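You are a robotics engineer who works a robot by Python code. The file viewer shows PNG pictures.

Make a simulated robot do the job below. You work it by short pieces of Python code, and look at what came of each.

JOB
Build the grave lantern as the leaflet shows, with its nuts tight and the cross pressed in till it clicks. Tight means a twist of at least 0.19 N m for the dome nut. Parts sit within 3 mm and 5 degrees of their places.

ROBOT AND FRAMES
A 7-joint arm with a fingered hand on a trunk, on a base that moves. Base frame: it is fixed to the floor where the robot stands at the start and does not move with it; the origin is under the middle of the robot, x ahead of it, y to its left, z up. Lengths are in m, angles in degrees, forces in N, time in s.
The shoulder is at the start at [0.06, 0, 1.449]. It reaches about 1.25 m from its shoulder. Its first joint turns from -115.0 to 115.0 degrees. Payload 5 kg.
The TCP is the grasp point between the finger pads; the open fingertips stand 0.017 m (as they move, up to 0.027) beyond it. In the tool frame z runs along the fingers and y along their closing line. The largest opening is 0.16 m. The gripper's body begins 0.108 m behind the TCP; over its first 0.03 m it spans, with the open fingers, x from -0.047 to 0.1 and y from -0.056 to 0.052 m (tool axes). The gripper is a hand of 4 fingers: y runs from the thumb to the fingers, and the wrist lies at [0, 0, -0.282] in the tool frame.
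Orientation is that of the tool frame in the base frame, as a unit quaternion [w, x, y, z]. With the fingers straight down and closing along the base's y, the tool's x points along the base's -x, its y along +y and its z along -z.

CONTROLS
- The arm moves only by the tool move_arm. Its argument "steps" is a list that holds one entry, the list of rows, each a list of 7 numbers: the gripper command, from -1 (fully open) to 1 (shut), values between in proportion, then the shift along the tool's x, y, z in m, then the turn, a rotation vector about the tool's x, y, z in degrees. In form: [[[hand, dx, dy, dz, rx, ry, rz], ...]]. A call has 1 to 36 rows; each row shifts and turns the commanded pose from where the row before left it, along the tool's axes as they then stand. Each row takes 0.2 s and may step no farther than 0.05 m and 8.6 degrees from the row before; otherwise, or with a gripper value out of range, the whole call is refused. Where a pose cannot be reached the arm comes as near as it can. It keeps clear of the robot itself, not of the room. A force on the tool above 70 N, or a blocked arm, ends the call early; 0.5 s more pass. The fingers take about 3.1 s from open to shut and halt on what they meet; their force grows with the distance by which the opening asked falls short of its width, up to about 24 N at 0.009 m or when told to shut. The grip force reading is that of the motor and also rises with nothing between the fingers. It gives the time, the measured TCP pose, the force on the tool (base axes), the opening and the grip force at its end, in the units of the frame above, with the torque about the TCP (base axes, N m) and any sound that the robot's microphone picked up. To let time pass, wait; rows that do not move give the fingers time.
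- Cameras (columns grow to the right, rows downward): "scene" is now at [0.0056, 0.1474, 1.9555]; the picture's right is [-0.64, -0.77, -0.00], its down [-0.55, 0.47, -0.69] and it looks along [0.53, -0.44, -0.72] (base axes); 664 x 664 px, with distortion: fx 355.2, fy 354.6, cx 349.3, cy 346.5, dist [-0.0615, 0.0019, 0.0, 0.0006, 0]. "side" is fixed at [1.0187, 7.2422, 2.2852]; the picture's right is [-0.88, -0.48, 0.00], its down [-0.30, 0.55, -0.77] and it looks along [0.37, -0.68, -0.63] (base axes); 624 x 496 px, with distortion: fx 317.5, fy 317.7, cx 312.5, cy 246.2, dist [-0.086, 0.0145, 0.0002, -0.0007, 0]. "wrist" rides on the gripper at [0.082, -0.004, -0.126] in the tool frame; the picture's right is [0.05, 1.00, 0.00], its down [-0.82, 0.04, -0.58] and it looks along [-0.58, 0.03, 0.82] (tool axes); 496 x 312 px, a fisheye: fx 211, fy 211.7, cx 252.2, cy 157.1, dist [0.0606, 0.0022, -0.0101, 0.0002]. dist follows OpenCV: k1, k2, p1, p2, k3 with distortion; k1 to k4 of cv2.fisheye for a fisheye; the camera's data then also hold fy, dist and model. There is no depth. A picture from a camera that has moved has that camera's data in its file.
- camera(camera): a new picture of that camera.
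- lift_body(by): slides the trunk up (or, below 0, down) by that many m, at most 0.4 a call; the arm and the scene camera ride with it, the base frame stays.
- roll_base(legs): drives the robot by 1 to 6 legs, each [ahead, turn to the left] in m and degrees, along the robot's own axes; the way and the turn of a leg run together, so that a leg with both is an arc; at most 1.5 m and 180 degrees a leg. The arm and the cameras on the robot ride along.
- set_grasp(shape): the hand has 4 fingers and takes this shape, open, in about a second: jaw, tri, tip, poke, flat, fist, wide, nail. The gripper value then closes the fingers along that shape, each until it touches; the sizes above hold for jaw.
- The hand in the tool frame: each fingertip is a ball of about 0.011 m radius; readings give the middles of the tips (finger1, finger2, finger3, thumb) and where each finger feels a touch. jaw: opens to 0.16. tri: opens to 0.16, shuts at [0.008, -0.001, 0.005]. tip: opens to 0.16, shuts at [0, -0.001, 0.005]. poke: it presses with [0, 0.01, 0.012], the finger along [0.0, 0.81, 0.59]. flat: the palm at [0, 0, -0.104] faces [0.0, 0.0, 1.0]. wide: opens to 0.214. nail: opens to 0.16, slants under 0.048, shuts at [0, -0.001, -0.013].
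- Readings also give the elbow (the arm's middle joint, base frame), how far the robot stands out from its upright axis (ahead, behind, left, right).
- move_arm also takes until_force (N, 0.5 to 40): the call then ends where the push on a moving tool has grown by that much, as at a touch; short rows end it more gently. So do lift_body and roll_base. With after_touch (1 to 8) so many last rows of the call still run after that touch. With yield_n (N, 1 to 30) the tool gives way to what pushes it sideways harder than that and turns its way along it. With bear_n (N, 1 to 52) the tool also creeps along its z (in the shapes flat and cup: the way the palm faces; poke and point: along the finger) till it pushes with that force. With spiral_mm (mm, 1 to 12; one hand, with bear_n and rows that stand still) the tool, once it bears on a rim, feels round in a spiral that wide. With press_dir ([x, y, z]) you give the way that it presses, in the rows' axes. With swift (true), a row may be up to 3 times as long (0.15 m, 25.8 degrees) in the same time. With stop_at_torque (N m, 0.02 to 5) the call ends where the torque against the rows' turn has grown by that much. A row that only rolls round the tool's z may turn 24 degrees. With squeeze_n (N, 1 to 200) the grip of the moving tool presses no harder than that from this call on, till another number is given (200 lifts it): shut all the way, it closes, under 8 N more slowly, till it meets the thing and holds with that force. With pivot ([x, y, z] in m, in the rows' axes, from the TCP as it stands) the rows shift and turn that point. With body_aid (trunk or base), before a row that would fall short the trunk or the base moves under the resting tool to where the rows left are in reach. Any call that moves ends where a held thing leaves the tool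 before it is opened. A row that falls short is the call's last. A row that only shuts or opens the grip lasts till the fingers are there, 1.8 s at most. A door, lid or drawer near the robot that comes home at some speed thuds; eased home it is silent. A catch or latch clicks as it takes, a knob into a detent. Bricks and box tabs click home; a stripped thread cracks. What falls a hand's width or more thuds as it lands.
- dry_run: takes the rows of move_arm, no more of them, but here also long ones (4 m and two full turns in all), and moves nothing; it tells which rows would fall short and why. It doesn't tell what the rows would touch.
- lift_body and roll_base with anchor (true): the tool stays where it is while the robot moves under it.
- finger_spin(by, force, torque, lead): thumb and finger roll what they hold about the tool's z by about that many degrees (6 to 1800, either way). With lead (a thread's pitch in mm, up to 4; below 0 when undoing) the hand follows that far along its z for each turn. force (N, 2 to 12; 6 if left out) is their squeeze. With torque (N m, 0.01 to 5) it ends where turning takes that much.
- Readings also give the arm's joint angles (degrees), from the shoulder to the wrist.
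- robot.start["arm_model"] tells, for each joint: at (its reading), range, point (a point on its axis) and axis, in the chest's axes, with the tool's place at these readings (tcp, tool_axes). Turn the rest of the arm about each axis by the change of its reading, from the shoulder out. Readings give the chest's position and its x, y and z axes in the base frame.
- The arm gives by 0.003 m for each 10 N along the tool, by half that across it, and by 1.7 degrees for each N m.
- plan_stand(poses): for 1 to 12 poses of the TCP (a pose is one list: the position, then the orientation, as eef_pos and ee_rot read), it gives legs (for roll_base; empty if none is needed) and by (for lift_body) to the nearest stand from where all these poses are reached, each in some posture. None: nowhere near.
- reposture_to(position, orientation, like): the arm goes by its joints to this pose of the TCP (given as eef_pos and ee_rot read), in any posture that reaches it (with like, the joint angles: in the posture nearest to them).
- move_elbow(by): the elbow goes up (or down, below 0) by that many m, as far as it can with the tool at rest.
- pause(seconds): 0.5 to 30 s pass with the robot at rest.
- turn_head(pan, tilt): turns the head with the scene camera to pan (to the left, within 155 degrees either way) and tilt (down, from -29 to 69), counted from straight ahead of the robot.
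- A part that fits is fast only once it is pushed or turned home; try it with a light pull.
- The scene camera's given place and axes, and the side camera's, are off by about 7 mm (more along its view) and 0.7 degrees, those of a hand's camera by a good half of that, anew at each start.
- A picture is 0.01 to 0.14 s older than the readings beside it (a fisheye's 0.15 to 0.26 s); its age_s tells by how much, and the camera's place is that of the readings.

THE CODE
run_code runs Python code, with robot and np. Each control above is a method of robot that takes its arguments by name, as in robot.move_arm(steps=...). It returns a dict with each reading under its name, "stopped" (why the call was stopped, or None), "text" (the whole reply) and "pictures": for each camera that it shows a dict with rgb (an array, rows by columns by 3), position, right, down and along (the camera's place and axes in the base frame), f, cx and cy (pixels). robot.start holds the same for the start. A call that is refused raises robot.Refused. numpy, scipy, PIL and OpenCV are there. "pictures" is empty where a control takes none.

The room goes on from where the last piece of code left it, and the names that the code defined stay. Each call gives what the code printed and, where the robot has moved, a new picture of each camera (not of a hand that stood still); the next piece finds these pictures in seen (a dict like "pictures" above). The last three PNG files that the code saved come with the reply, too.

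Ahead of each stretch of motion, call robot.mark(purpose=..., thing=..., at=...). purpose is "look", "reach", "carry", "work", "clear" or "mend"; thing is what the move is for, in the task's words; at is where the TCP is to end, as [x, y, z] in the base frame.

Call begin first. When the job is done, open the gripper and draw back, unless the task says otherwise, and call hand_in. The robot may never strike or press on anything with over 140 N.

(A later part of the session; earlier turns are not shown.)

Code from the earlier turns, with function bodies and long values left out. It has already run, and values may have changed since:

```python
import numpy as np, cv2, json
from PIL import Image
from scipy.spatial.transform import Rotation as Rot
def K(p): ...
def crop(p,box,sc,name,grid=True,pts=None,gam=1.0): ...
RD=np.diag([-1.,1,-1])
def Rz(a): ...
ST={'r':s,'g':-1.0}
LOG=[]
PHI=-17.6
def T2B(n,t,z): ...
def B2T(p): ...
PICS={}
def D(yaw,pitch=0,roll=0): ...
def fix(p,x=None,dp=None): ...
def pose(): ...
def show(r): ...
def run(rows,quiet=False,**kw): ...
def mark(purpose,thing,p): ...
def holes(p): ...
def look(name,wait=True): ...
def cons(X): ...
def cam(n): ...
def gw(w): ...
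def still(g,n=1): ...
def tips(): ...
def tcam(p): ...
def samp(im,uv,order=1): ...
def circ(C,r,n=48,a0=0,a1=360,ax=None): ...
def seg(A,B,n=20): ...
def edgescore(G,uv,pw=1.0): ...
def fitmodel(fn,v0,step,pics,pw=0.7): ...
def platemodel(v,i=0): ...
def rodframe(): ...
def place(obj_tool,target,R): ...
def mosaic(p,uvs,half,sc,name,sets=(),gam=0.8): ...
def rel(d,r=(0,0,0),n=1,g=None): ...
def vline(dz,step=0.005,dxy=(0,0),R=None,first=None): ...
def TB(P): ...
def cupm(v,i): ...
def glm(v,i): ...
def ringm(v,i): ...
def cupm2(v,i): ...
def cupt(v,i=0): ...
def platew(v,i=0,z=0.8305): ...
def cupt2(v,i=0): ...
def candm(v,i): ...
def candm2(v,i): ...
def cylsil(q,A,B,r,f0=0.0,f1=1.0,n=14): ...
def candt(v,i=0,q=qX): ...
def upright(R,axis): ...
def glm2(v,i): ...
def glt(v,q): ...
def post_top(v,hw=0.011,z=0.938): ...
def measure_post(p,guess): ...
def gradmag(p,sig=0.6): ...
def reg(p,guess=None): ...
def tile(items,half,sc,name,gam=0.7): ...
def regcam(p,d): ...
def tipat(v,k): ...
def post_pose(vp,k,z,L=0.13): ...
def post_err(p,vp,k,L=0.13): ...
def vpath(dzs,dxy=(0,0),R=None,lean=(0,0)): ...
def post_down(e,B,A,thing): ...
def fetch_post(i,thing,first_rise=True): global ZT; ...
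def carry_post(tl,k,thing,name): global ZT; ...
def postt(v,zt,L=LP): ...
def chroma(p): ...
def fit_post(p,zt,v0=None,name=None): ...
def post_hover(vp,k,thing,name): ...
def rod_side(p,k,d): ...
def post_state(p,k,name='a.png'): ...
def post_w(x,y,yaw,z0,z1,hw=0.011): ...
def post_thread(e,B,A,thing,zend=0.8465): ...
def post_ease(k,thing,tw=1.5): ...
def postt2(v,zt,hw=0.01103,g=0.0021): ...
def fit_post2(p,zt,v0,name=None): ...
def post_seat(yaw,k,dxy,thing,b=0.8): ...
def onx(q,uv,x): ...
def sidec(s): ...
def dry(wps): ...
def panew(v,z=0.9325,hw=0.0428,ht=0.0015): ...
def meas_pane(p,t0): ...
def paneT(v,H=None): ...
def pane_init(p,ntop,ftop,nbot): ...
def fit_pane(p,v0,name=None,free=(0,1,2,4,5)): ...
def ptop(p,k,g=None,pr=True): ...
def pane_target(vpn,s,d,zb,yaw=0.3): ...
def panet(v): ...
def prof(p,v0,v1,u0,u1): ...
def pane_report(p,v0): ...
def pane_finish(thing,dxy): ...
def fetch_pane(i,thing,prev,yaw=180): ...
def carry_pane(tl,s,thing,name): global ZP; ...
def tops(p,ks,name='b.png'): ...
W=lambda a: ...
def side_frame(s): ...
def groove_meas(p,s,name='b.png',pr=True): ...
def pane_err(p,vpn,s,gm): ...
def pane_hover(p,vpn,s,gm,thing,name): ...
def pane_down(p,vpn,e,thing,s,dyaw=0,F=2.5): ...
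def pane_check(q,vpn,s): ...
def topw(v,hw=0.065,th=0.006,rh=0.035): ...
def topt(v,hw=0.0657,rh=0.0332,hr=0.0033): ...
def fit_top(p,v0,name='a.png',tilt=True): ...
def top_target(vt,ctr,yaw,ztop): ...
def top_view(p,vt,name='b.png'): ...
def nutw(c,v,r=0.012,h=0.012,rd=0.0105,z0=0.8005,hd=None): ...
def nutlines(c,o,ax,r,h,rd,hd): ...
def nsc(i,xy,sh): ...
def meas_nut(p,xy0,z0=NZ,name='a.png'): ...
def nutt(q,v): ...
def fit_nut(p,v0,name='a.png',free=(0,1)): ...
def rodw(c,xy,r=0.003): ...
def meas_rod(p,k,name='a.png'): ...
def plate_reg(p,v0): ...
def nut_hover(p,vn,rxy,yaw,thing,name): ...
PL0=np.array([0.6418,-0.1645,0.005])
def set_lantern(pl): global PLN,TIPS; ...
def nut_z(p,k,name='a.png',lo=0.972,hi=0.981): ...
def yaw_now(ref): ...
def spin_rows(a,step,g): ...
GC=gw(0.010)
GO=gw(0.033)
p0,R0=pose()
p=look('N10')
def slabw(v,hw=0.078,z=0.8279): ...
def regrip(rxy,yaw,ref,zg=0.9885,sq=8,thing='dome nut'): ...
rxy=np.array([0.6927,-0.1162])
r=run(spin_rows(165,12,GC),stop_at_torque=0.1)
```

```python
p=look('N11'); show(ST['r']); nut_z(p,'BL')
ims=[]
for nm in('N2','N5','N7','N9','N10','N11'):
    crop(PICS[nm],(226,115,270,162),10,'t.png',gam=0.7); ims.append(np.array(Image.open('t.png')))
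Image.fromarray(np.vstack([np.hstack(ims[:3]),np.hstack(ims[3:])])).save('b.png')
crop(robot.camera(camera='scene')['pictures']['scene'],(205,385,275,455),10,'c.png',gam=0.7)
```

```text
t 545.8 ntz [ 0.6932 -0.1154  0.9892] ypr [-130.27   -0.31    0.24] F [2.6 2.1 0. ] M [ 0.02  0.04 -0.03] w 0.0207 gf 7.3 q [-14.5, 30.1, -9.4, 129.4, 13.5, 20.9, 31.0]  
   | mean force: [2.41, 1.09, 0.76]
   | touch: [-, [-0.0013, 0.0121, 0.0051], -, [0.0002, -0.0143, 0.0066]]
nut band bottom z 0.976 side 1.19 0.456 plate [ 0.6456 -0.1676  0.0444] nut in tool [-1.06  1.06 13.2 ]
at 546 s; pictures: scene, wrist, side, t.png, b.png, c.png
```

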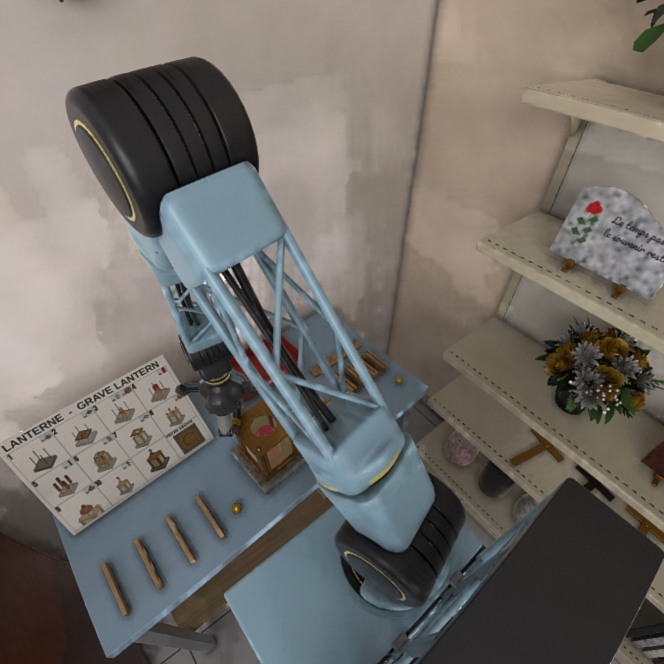

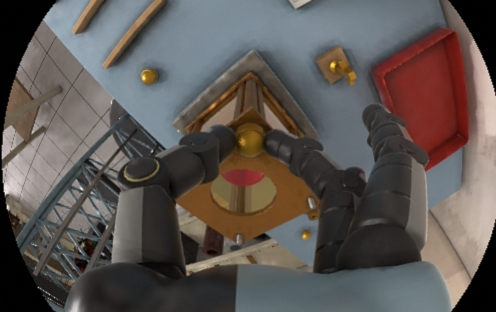

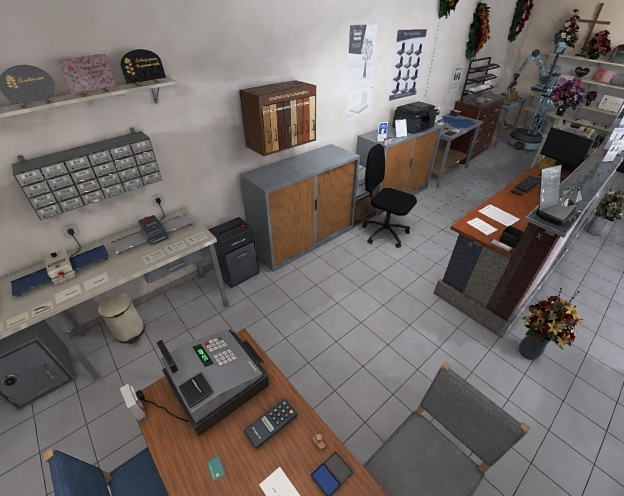

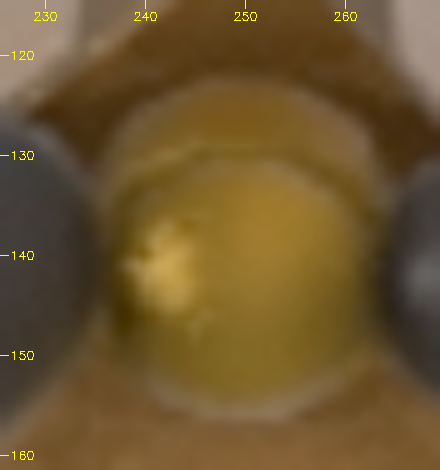

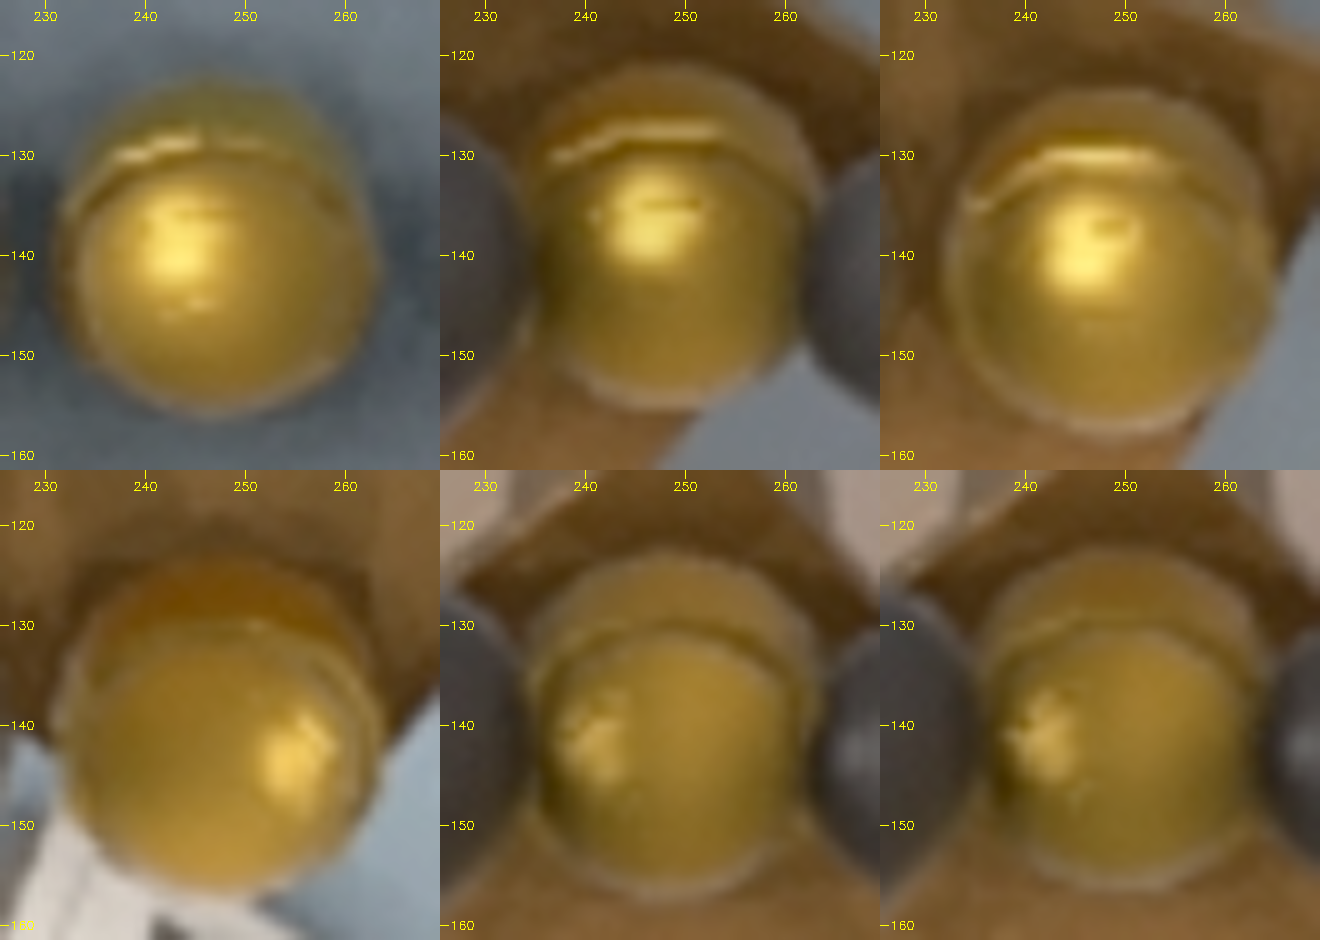

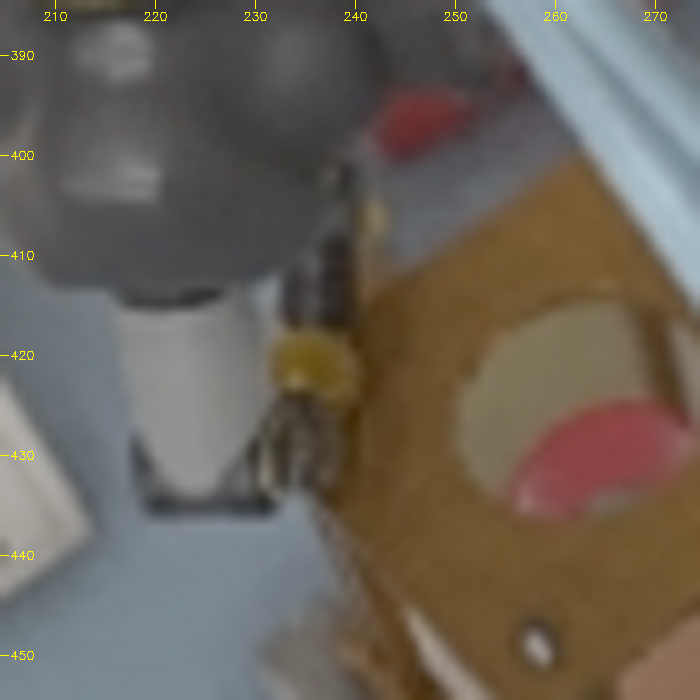

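```python
rxy=np.array([0.6933,-0.1160])
regrip(rxy,395,230,zg=0.9878,sq=9,thing='dome nut 1')
r=run(spin_rows(165,12,GC),stop_at_torque=0.07); print(yaw_now(300),r['fingertips'])
p=look('N12'); show(ST['r']); nut_z(p,'BL')
```

```text
regrip corr [0.2 0.1 2.5] yaw 395.1
t 550.7 ntz [ 0.693 -0.116  0.988] ypr [35.06 -0.03 -0.05] F [-0.2  1.1  2.9] M [-0.02 -0.07 -0.03] w 0.027 gf 8.5 q [19.4, 33.7, 30.0, 129.2, -39.4, 26.1, -85.3]  
   | touch: [-, [-0.0002, 0.0115, 0.0048], -, [0.0016, -0.0238, 0.0154]]
t 554.1 ntz [ 0.6927 -0.1163  0.9884] ypr [-129.98    0.01    0.01] F [4.2 0.9 0.9] M [0.   0.02 0.01] w 0.0217 gf 9.8 q [-14.7, 30.3, -9.7, 129.2, 13.6, 21.4, 30.6]  
   | touch: [-, [0.0005, 0.0122, 0.0052], -, [-0.0013, -0.0139, 0.0067]]
230.02118402584722 [[0.0294, 0.095, 0.0041], [-0.0001, 0.0198, 0.0048], [-0.0301, 0.1045, -0.0005], [0.0005, -0.0209, 0.0034]]
t 554.6 ntz [ 0.6926 -0.1162  0.9884] ypr [-129.96   -0.01   -0.  ] F [3.2 0.3 0.3] M [-0.    0.01 -0.02] w 0.0217 gf 8.7 q [-14.8, 30.3, -9.7, 129.2, 13.6, 21.4, 30.6]  
   | mean force: [4.04, 0.53, -0.14]
   | touch: [-, [-0.0004, 0.0118, 0.0052], -, [-0.0018, -0.0137, 0.006]]
nut band bottom z 0.9741 side 0.75 0.479 plate [ 0.6455 -0.1679  0.05  ] nut in tool [-0.16  0.7  14.37]
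at 555 s; pictures: scene, wrist, side, a.png
```

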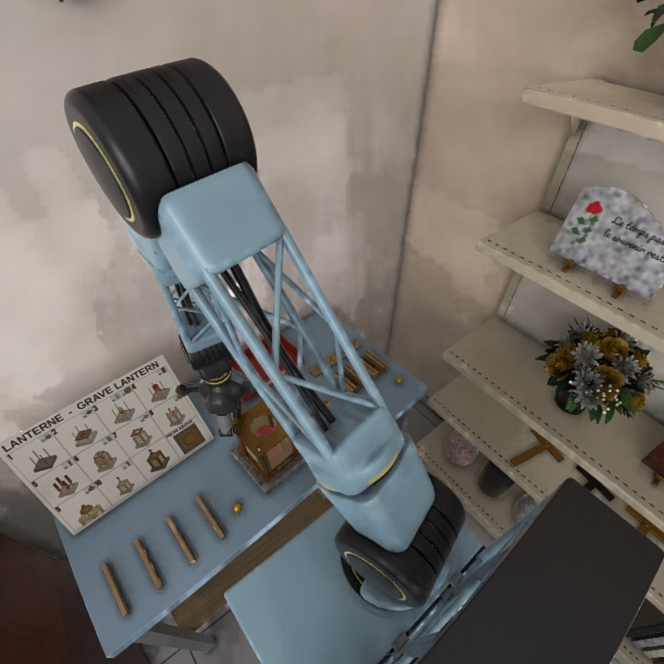

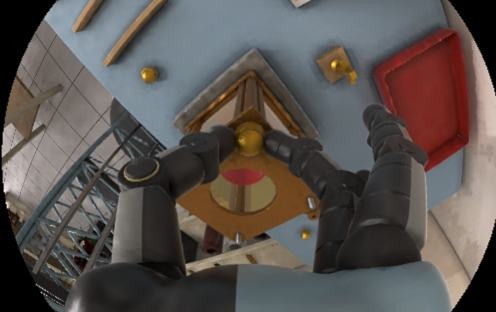

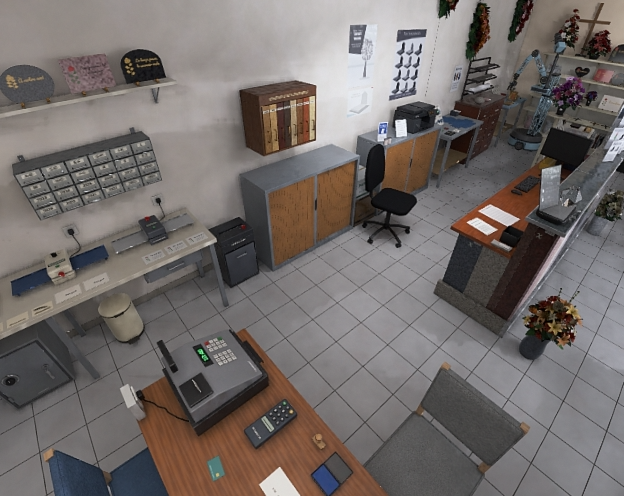

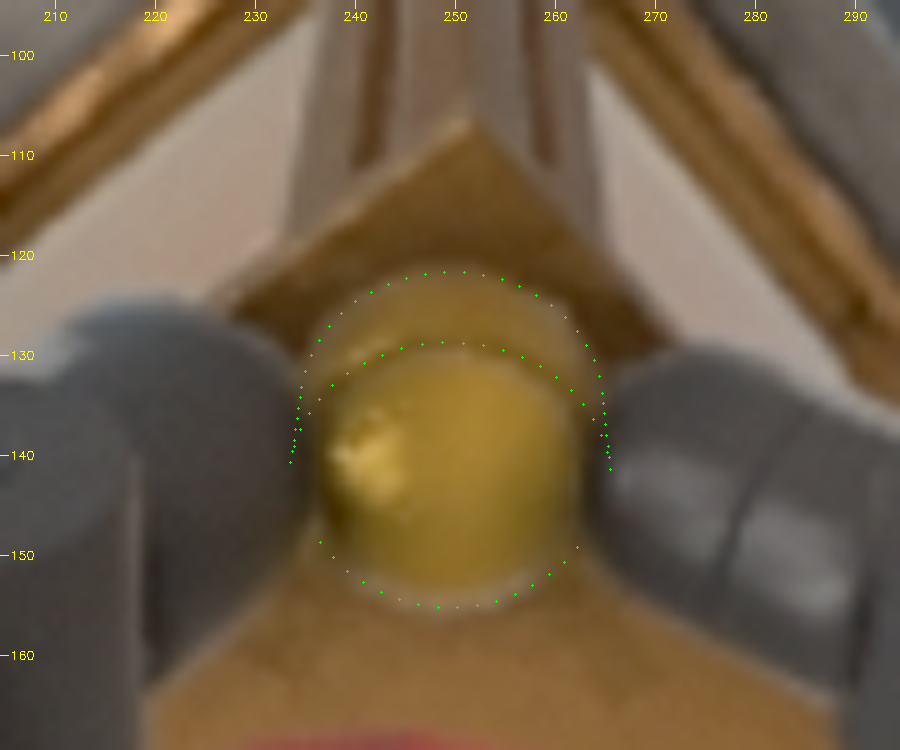

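```python
import inspect
pw=robot.camera(camera='wrist')['pictures']['wrist']
ps=robot.camera(camera='scene')['pictures']['scene']
Image.fromarray(cv2.resize(pw['rgb'],None,fx=2.5,fy=2.5,interpolation=cv2.INTER_CUBIC)).save('a.png')
Image.fromarray(cv2.resize(ps['rgb'],None,fx=1.6,fy=1.6,interpolation=cv2.INTER_CUBIC)).save('b.png')
crop(pw,(205,95,295,170),10,'c.png',gam=0.7)
print(list(PICS.keys())[-30:])
```

```text
['G3', 'Q9', 'L1', 'Q10', 'R3', 'G4', 'Q11', 'F1', 'Q12', 'Q13', 'R4', 'T1', 'T2', 'T3', 'T4', 'T5', 'T6', 'T7', 'N1', 'N2', 'N3', 'N4', 'N5', 'N6', 'N7', 'N8', 'N9', 'N10', 'N11', 'N12']
at 555 s; pictures: a.png, b.png, c.png
```

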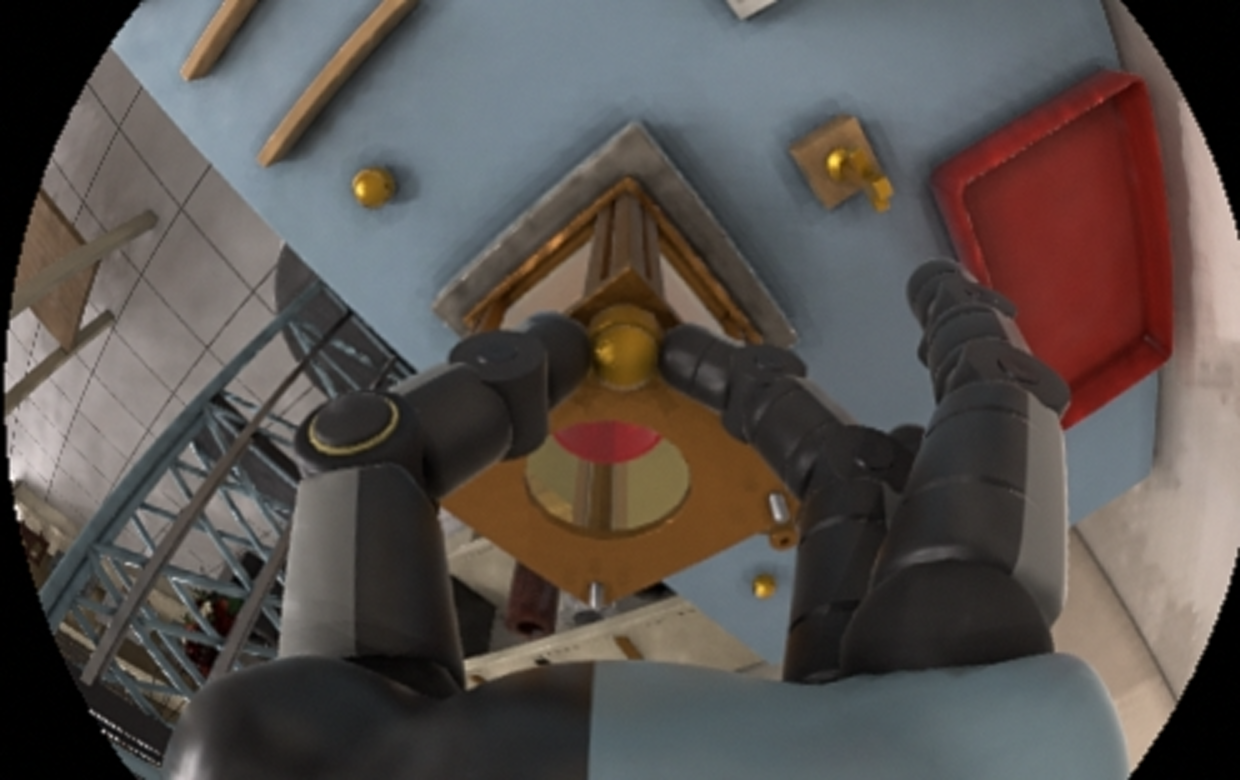

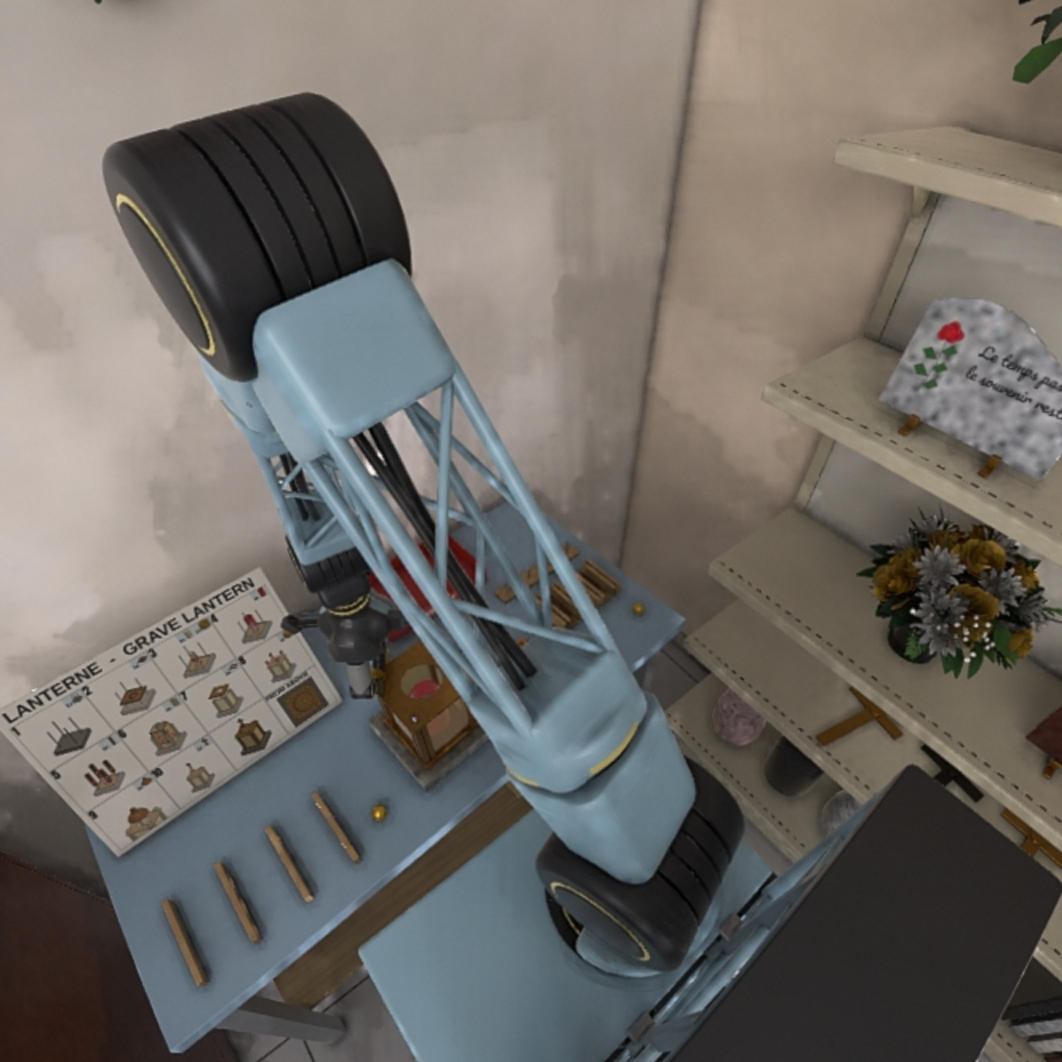

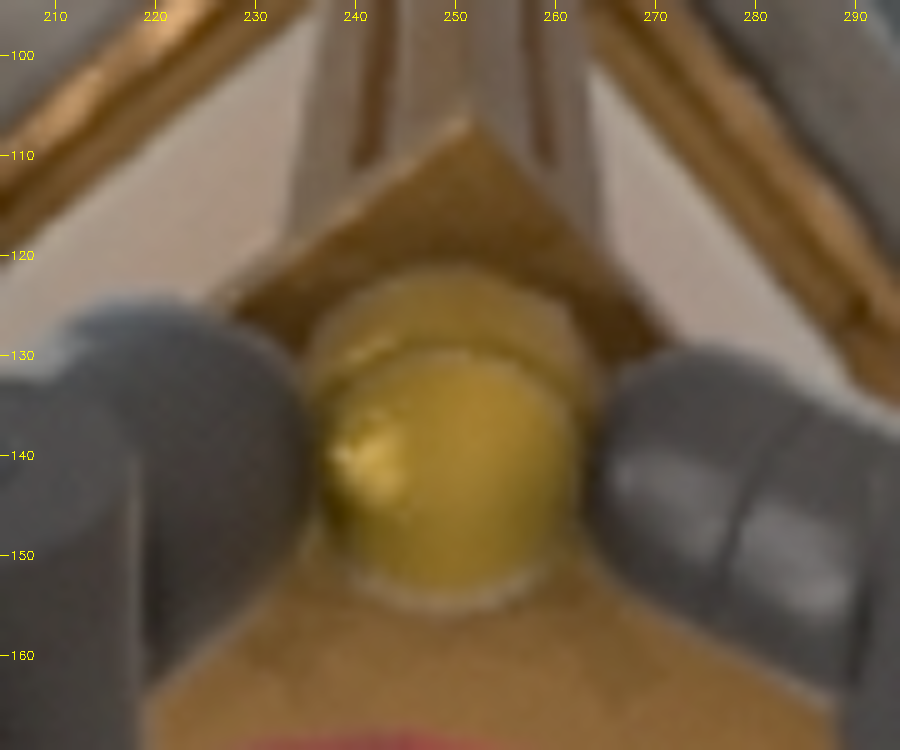

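```python
rxy=np.array([0.6936,-0.116])
r=regrip(rxy,395,230,zg=0.9882,sq=10,thing='dome nut 1')
p=look('N13'); nut_z(p,'BL','b.png',lo=0.969,hi=0.981)
r=run(spin_rows(165,12,GC),stop_at_torque=0.07)
print(r['text'])
p=look('N14'); nut_z(p,'BL',lo=0.969,hi=0.981)
```

```text
regrip corr [-2.  -0.5  0.3] yaw 395.2
t 559.9 ntz [ 0.694  -0.116   0.9888] ypr [35.2   0.09  0.03] F [-0.3 -0.5 -1.3] M [0.01 0.03 0.  ] w 0.0213 gf 10.5 q [19.9, 33.7, 30.4, 129.0, -38.9, 26.2, -86.2]  
   | touch: [-, [-0.0014, 0.0126, 0.0067], -, [0.0017, -0.0114, 0.0044]]
nut band bottom z 0.9756 side -0.28 0.783 plate [ 0.646  -0.1674  0.0469] nut in tool [ 1.54  0.61 14.02]
t 563.9 ntz [ 0.6934 -0.1162  0.9897] ypr [-130.34   -0.35   -0.14] F [-2.7 -2.8 -0.1] M [-0.04  0.04  0.04] w 0.0211 gf 9.9 q [-14.3, 30.2, -9.4, 129.2, 14.0, 21.4, 30.4]  
   | touch: [-, [-0.0008, 0.0111, 0.0042], -, [0.0015, -0.0121, 0.0051]]
time_s: 563.9
eef_pos: [0.6259, -0.3205, 0.9899]
ee_rot: [-0.002, 0.961, 0.276, 0.003]
contact_force: [-3.4, -1.9, -0.1]
moment: [-0.03, 0.05, 0.04]
width: 0.0211
gripper_force: 9.9
shape: tip
fingertips: [[0.0292, 0.0976, 0.0032], [-0.0001, 0.019, 0.0049], [-0.0297, 0.1014, 0.0028], [0.0002, -0.0224, 0.0045]]
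touch: [-, [-0.0008, 0.0111, 0.0042], -, [0.0015, -0.0121, 0.0051]]
joint angles: [-14.3, 30.2, -9.4, 129.2, 14.0, 21.4, 30.4]
elbow: [0.4377, -0.2364, 1.6892]
joints allow a turn about the tool's z of: [190.0, -280.0]
trunk travel left (down, up): [-0.629, 0.361]
robot x, y, heading: [0.0932, -0.1811, -20.6]
stands out: [0.663, 0.31, 0.35, 0.35]
chest position: [0.0921, -0.177, 1.2747]
chest axes: [[0.9359, -0.3523, 0.0001], [0.3523, 0.9359, 0.0001], [-0.0001, -0.0001, 1.0]]
head pan, tilt: [-40.1, 46.4]
nut band bottom z 0.9735 side 0.86 0.486 plate [ 0.6453 -0.168   0.0489] nut in tool [-0.96  0.09 16.27]
at 564 s; pictures: scene, wrist, side, b.png, a.png
```

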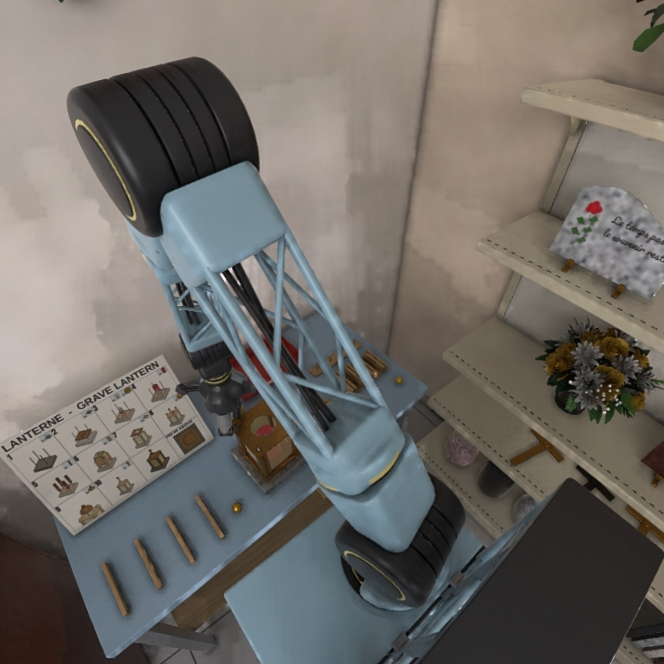

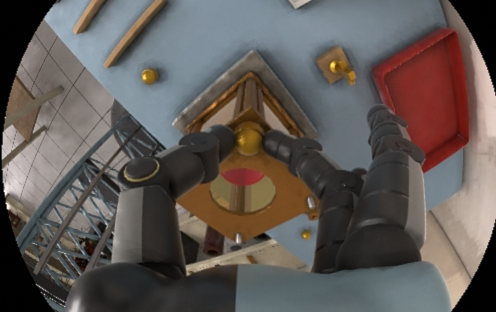

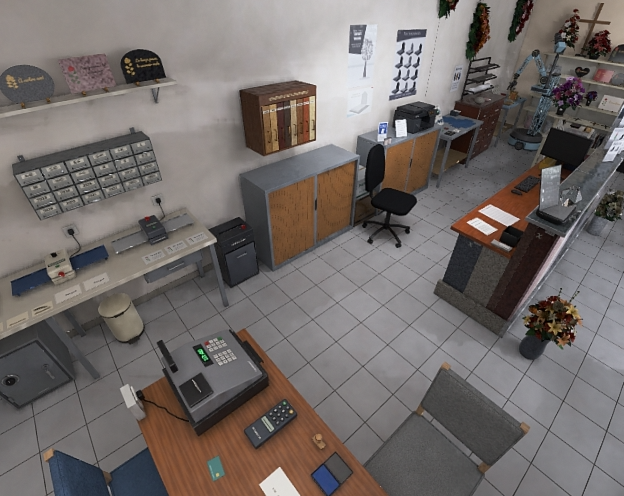

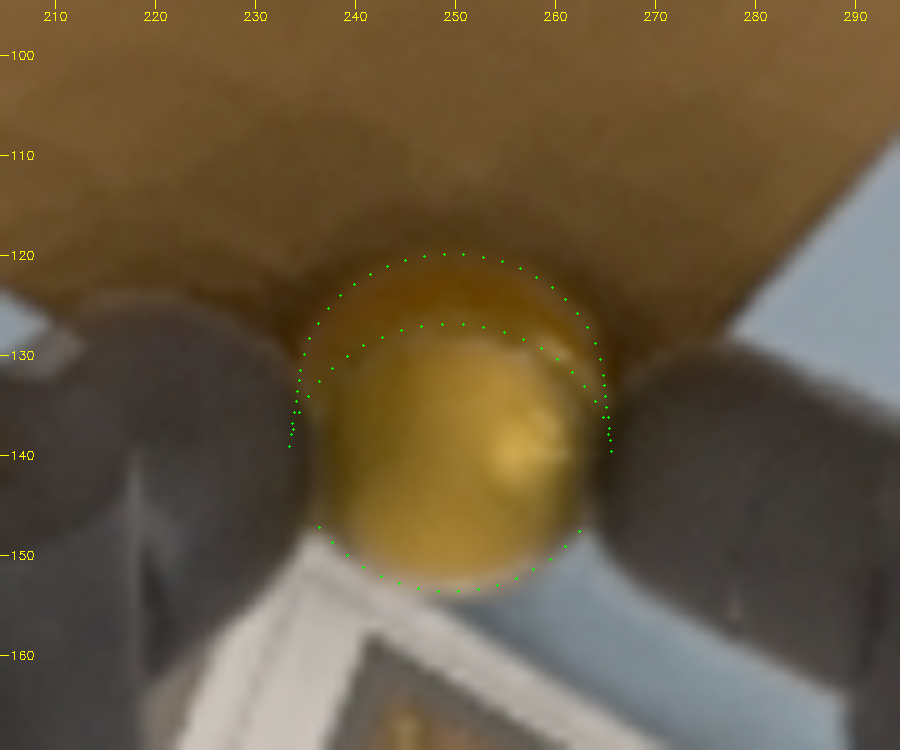

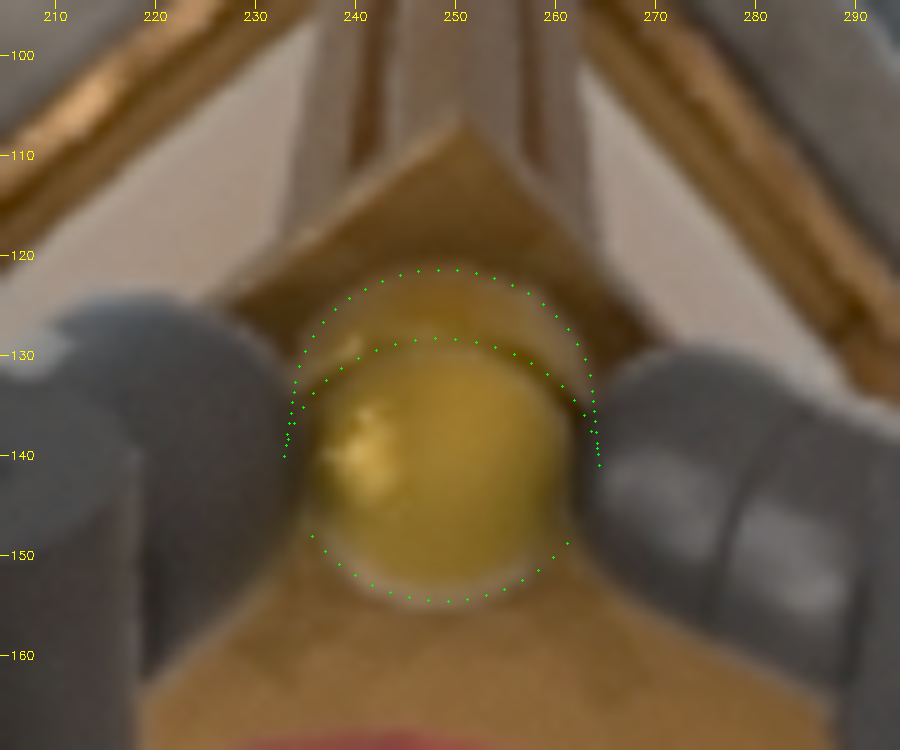

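```python
rxy=np.array([0.6931,-0.1164])
for i in range(2):
    r=regrip(rxy,400,230,zg=0.9876,sq=10,thing='dome nut 1')
    r=run(spin_rows(172,13,GC),stop_at_torque=0.07)
    if r['stopped']: break
p=look('N15'); nut_z(p,'BL',lo=0.969,hi=0.981)
```

```text
regrip corr [2.2 0.2 2. ] yaw 400.8
t 570.2 ntz [ 0.692  -0.1177  0.9876] ypr [40.19  0.16 -0.13] F [-0.9 -0.5  0.4] M [-0.01  0.03  0.02] w 0.0275 gf 10.1 q [20.5, 33.9, 31.0, 129.4, -40.6, 26.2, -89.7]  
   | touch: [-, [-0.0022, 0.012, 0.0038], -, [0.0, -0.0127, 0.0041]]
t 573.7 ntz [ 0.6915 -0.1189  0.9886] ypr [-132.26   -0.03   -0.22] F [-1.1 -1.7  0.6] M [0.06 0.01 0.06] w 0.0186 gf 10.5 q [-15.0, 30.3, -10.4, 129.3, 14.8, 21.6, 31.4]  
   | touch: [-, [0.0016, 0.0128, 0.0044], -, [0.0029, -0.0125, 0.0059]]
regrip corr [ 1.7 -1.5  1.2] yaw 401.0
t 578.8 ntz [ 0.6926 -0.1163  0.9885] ypr [40.39  0.1  -0.05] F [1.1 0.7 0.5] M [-0.02 -0.02  0.  ] w 0.0203 gf 9.6 q [20.5, 33.9, 31.2, 129.3, -40.5, 26.4, -89.8]  
   | touch: [-, [-0.0014, 0.0111, 0.0064], -, [0.0014, -0.014, 0.0066]]
t 583.1 ntz [ 0.6934 -0.1169  0.9884] ypr [-131.62   -0.05   -0.06] F [0.2 0.5 0.8] M [ 0.05 -0.   -0.01] w 0.0175 gf 9.8 q [-14.9, 30.4, -10.1, 128.9, 14.2, 21.8, 31.5]  
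   | touch: [-, [0.0, 0.0096, 0.0049], -, [-0.0003, -0.0132, 0.0054]]
nut band bottom z 0.9732 side 0.3 0.435 plate [ 0.6454 -0.1681  0.0538] nut in tool [-0.45 -1.14 15.27]
at 584 s; pictures: scene, wrist, side, a.png
```

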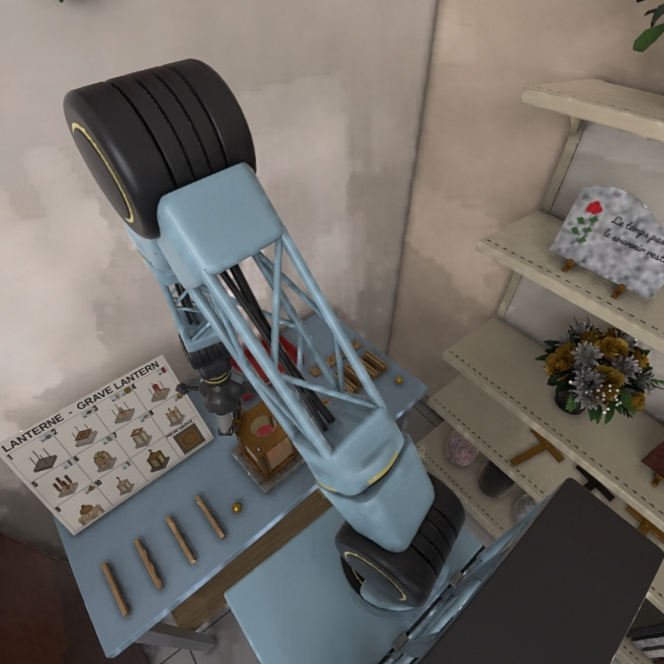

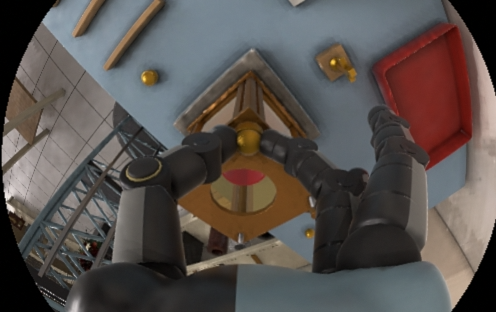

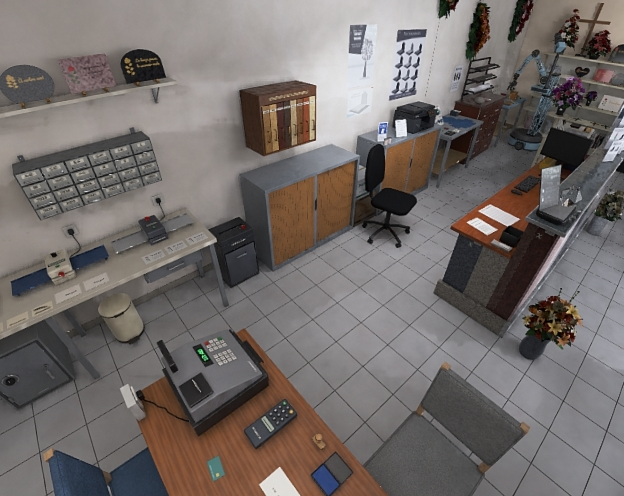

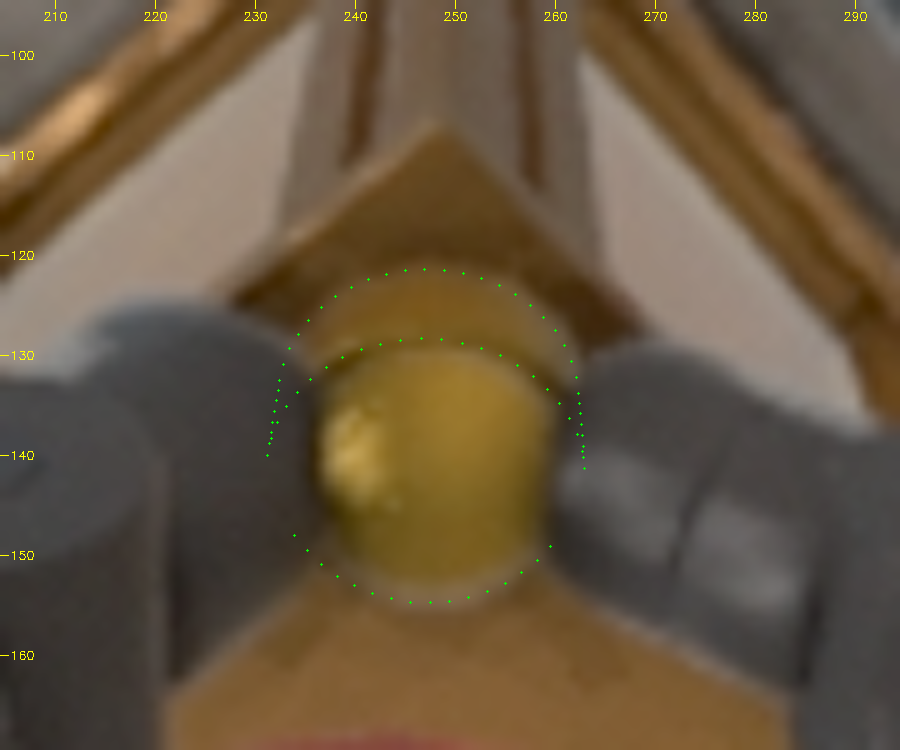

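```python
def yawof(p): return Rot.from_matrix(Rz(-PHI)@p['tR']@RD).as_euler('ZYX',degrees=True)[0]%360
for k in ['N%d'%i for i in range(1,16)]:
    p=PICS[k]; print(k,B2T(p['tp']).round(4),round(yawof(p),1))
ims=[]
for k in ['N5','N6','N7','N8','N9','N10','N11','N12','N13','N14','N15']:
    a=PICS[k]['rgb'][98:165,222:278]; a=(255*(a/255.)**0.7).astype(np.uint8)
    a=cv2.resize(a,None,fx=6,fy=6,interpolation=cv2.INTER_CUBIC).copy(); cv2.putText(a,k,(5,20),0,.7,(255,255,0),2); ims.append(a)
ims.append(ims[-1]*0)
Image.fromarray(np.vstack([np.hstack(ims[i:i+4]) for i in (0,4,8)])).save('a.png')
```

```text
N1 [ 0.633  -0.0182  0.8585] 282.1
N2 [ 0.6343 -0.0176  0.8189] 282.1
N3 [ 0.6899 -0.1162  1.018 ] 299.7
N4 [ 0.6909 -0.114   1.0044] 300.1
N5 [ 0.6925 -0.116   0.9922] 300.1
N6 [ 0.6913 -0.1148  1.0065] 229.8
N7 [ 0.691  -0.115   0.9884] 290.1
N8 [ 0.6936 -0.1179  1.0067] 236.8
N9 [ 0.6921 -0.1155  0.9888] 35.1
N10 [ 0.6941 -0.1168  0.9879] 230.3
N11 [ 0.6932 -0.1154  0.9892] 229.7
N12 [ 0.6926 -0.1162  0.9884] 230.0
N13 [ 0.6947 -0.1157  0.9896] 35.2
N14 [ 0.6934 -0.1163  0.9898] 229.7
N15 [ 0.6937 -0.1171  0.9884] 228.4
at 584 s; pictures: a.png
```

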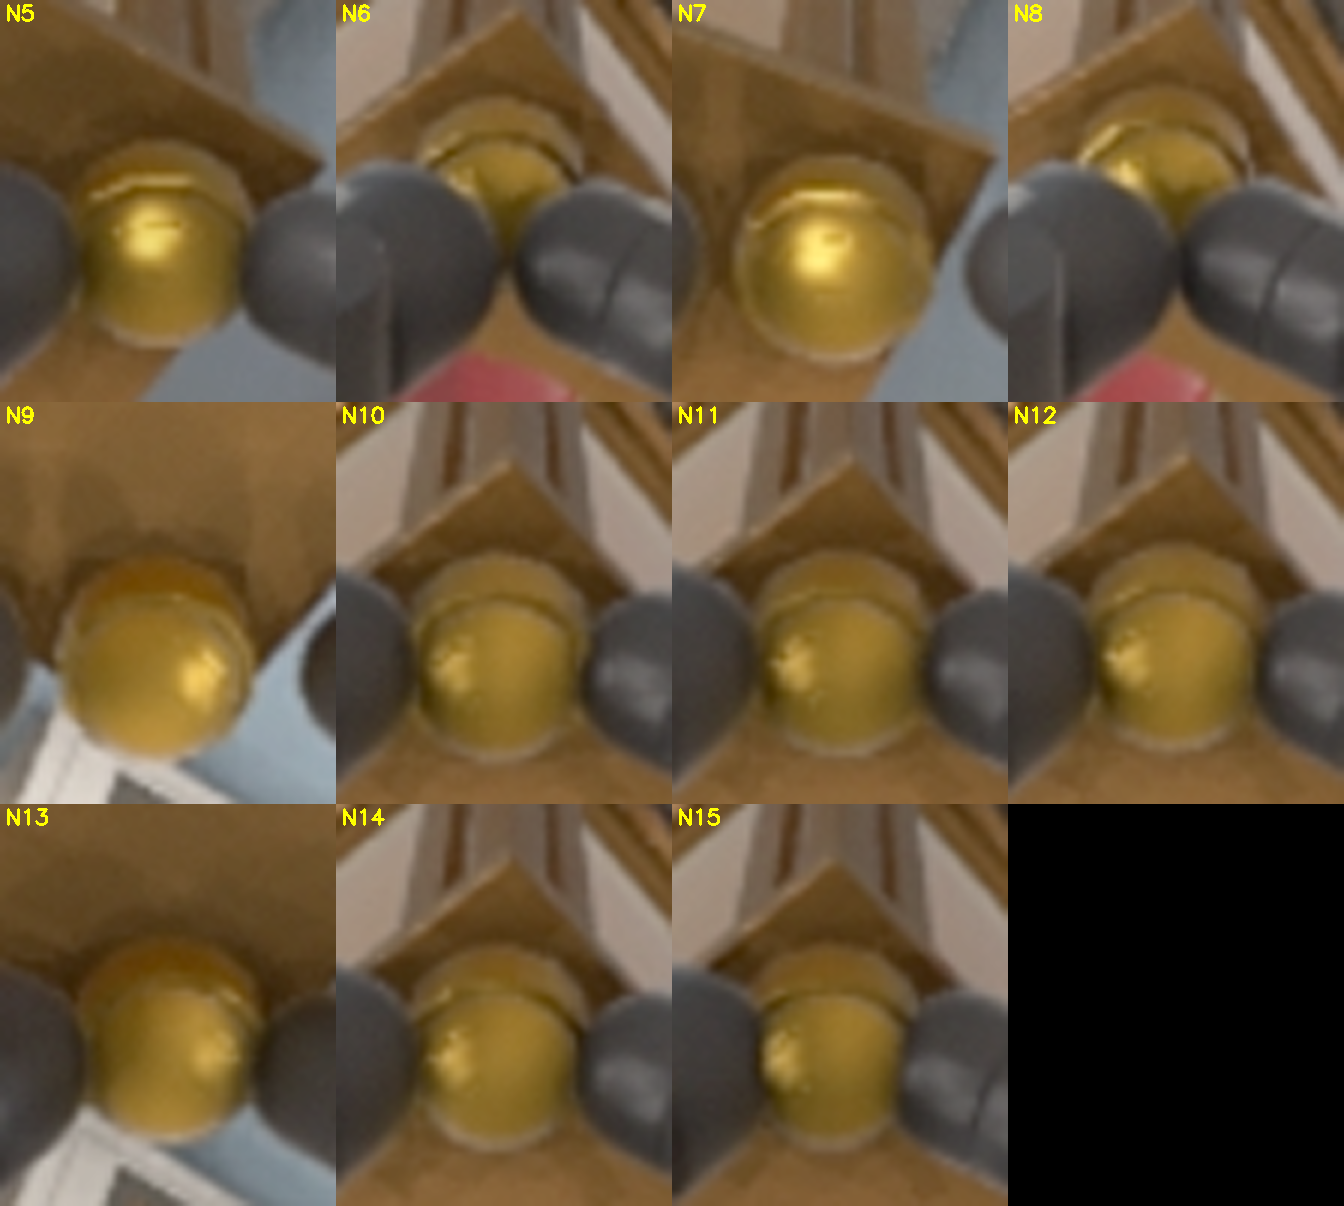

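```python
for r in LOG[-12:]: print(r['time_s'],r['width'],r['gripper_force'],r['fingertips'][1],r['fingertips'][3],r.get('touch'),r['moment'])
rxy=np.array([0.6933,-0.1166])
r=regrip(rxy,400,230,zg=0.9874,sq=20,thing='dome nut 1')
print(r['fingertips'])
p=look('N16'); nut_z(p,'BL','b.png',lo=0.969,hi=0.981); show(ST['r'])
```

```text
558.2 0.0329 0.1 [-0.0004, 0.0275, 0.006] [0.0002, -0.0291, 0.004] None [0.0, 0.0, 0.01]
559.9 0.0213 10.5 [-0.0003, 0.0213, 0.0055] [0.0002, -0.0224, 0.0045] [None, [-0.0014, 0.0126, 0.0067], None, [0.0017, -0.0114, 0.0044]] [0.02, 0.02, 0.0]
560.4 0.0213 9.9 [-0.0003, 0.0213, 0.0055] [0.0002, -0.0224, 0.0045] [None, [-0.001, 0.0132, 0.0062], None, [0.0022, -0.0126, 0.0044]] [-0.01, 0.01, 0.0]
563.9 0.0211 9.9 [-0.0001, 0.019, 0.0049] [0.0002, -0.0224, 0.0045] [None, [-0.0008, 0.0111, 0.0042], None, [0.0015, -0.0121, 0.0051]] [-0.03, 0.05, 0.04]
564.4 0.0211 10.2 [-0.0001, 0.019, 0.0049] [0.0002, -0.0224, 0.0045] [None, [-0.0014, 0.0111, 0.0045], None, [0.0009, -0.0115, 0.006]] [-0.04, -0.01, 0.02]
568.9 0.0337 0.1 [0.0003, 0.0277, 0.0052] [0.0001, -0.0292, 0.0037] None [0.0, -0.02, -0.01]
570.2 0.0275 10.1 [-0.0006, 0.0197, 0.0038] [0.0003, -0.0224, 0.0033] [None, [-0.0022, 0.012, 0.0038], None, [0.0, -0.0127, 0.0041]] [0.0, 0.03, 0.02]
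573.7 0.0186 10.5 [-0.0009, 0.0164, 0.0051] [-0.0007, -0.0194, 0.0031] [None, [0.0016, 0.0128, 0.0044], None, [0.0029, -0.0125, 0.0059]] [0.06, -0.01, 0.06]
577.5 0.034 0.1 [-0.0002, 0.0261, 0.006] [0.0002, -0.0283, 0.0036] None [0.03, 0.03, 0.02]
578.8 0.0203 9.6 [0.0004, 0.0188, 0.006] [0.0, -0.0232, 0.0042] [None, [-0.0014, 0.0111, 0.0064], None, [0.0014, -0.014, 0.0066]] [-0.02, -0.01, 0.0]
583.1 0.0175 9.8 [-0.0005, 0.0155, 0.0047] [0.0005, -0.0191, 0.0027] [None, [0.0, 0.0096, 0.0049], None, [-0.0003, -0.0132, 0.0054]] [0.05, -0.02, -0.01]
583.6 0.0163 9.8 [-0.0005, 0.0155, 0.0047] [0.0005, -0.0191, 0.0027] [None, [0.0004, 0.0111, 0.0046], None, [-0.0005, -0.0129, 0.005]] [0.02, -0.01, -0.01]
regrip corr [ 0.7 -0.4  2.7] yaw 400.2
t 588.4 ntz [ 0.6934 -0.1163  0.9879] ypr [40.15 -0.08 -0.02] F [1.4 0.  9.3] M [-0.15  0.03  0.05] w 0.0191 gf 0.6 q [20.3, 34.1, 31.2, 129.0, -40.4, 26.9, -89.6]  
[[0.0299, 0.1234, -0.0135], [0.0002, 0.0221, 0.0078], [-0.0296, 0.1238, -0.0142], [-0.0004, -0.0215, 0.0042]]
nut band bottom z 0.9752 side -0.88 0.733 plate [ 0.6458 -0.167   0.0483] nut in tool [-0.11  0.37 12.99]
t 588.9 ntz [ 0.6936 -0.1164  0.9882] ypr [40.1  -0.19 -0.05] F [-0.2 -0.6  3. ] M [0.17 0.13 0.1 ] w 0.0156 gf 16.0 q [20.4, 34.1, 31.2, 129.0, -40.4, 26.8, -89.6]  
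   | mean force: [-0.36, 0.15, 6.17]
   | touch: [-, [-0.0006, 0.0122, 0.0064], -, [0.0012, -0.0114, 0.0041]]
at 589 s; pictures: scene, wrist, side, b.png
```

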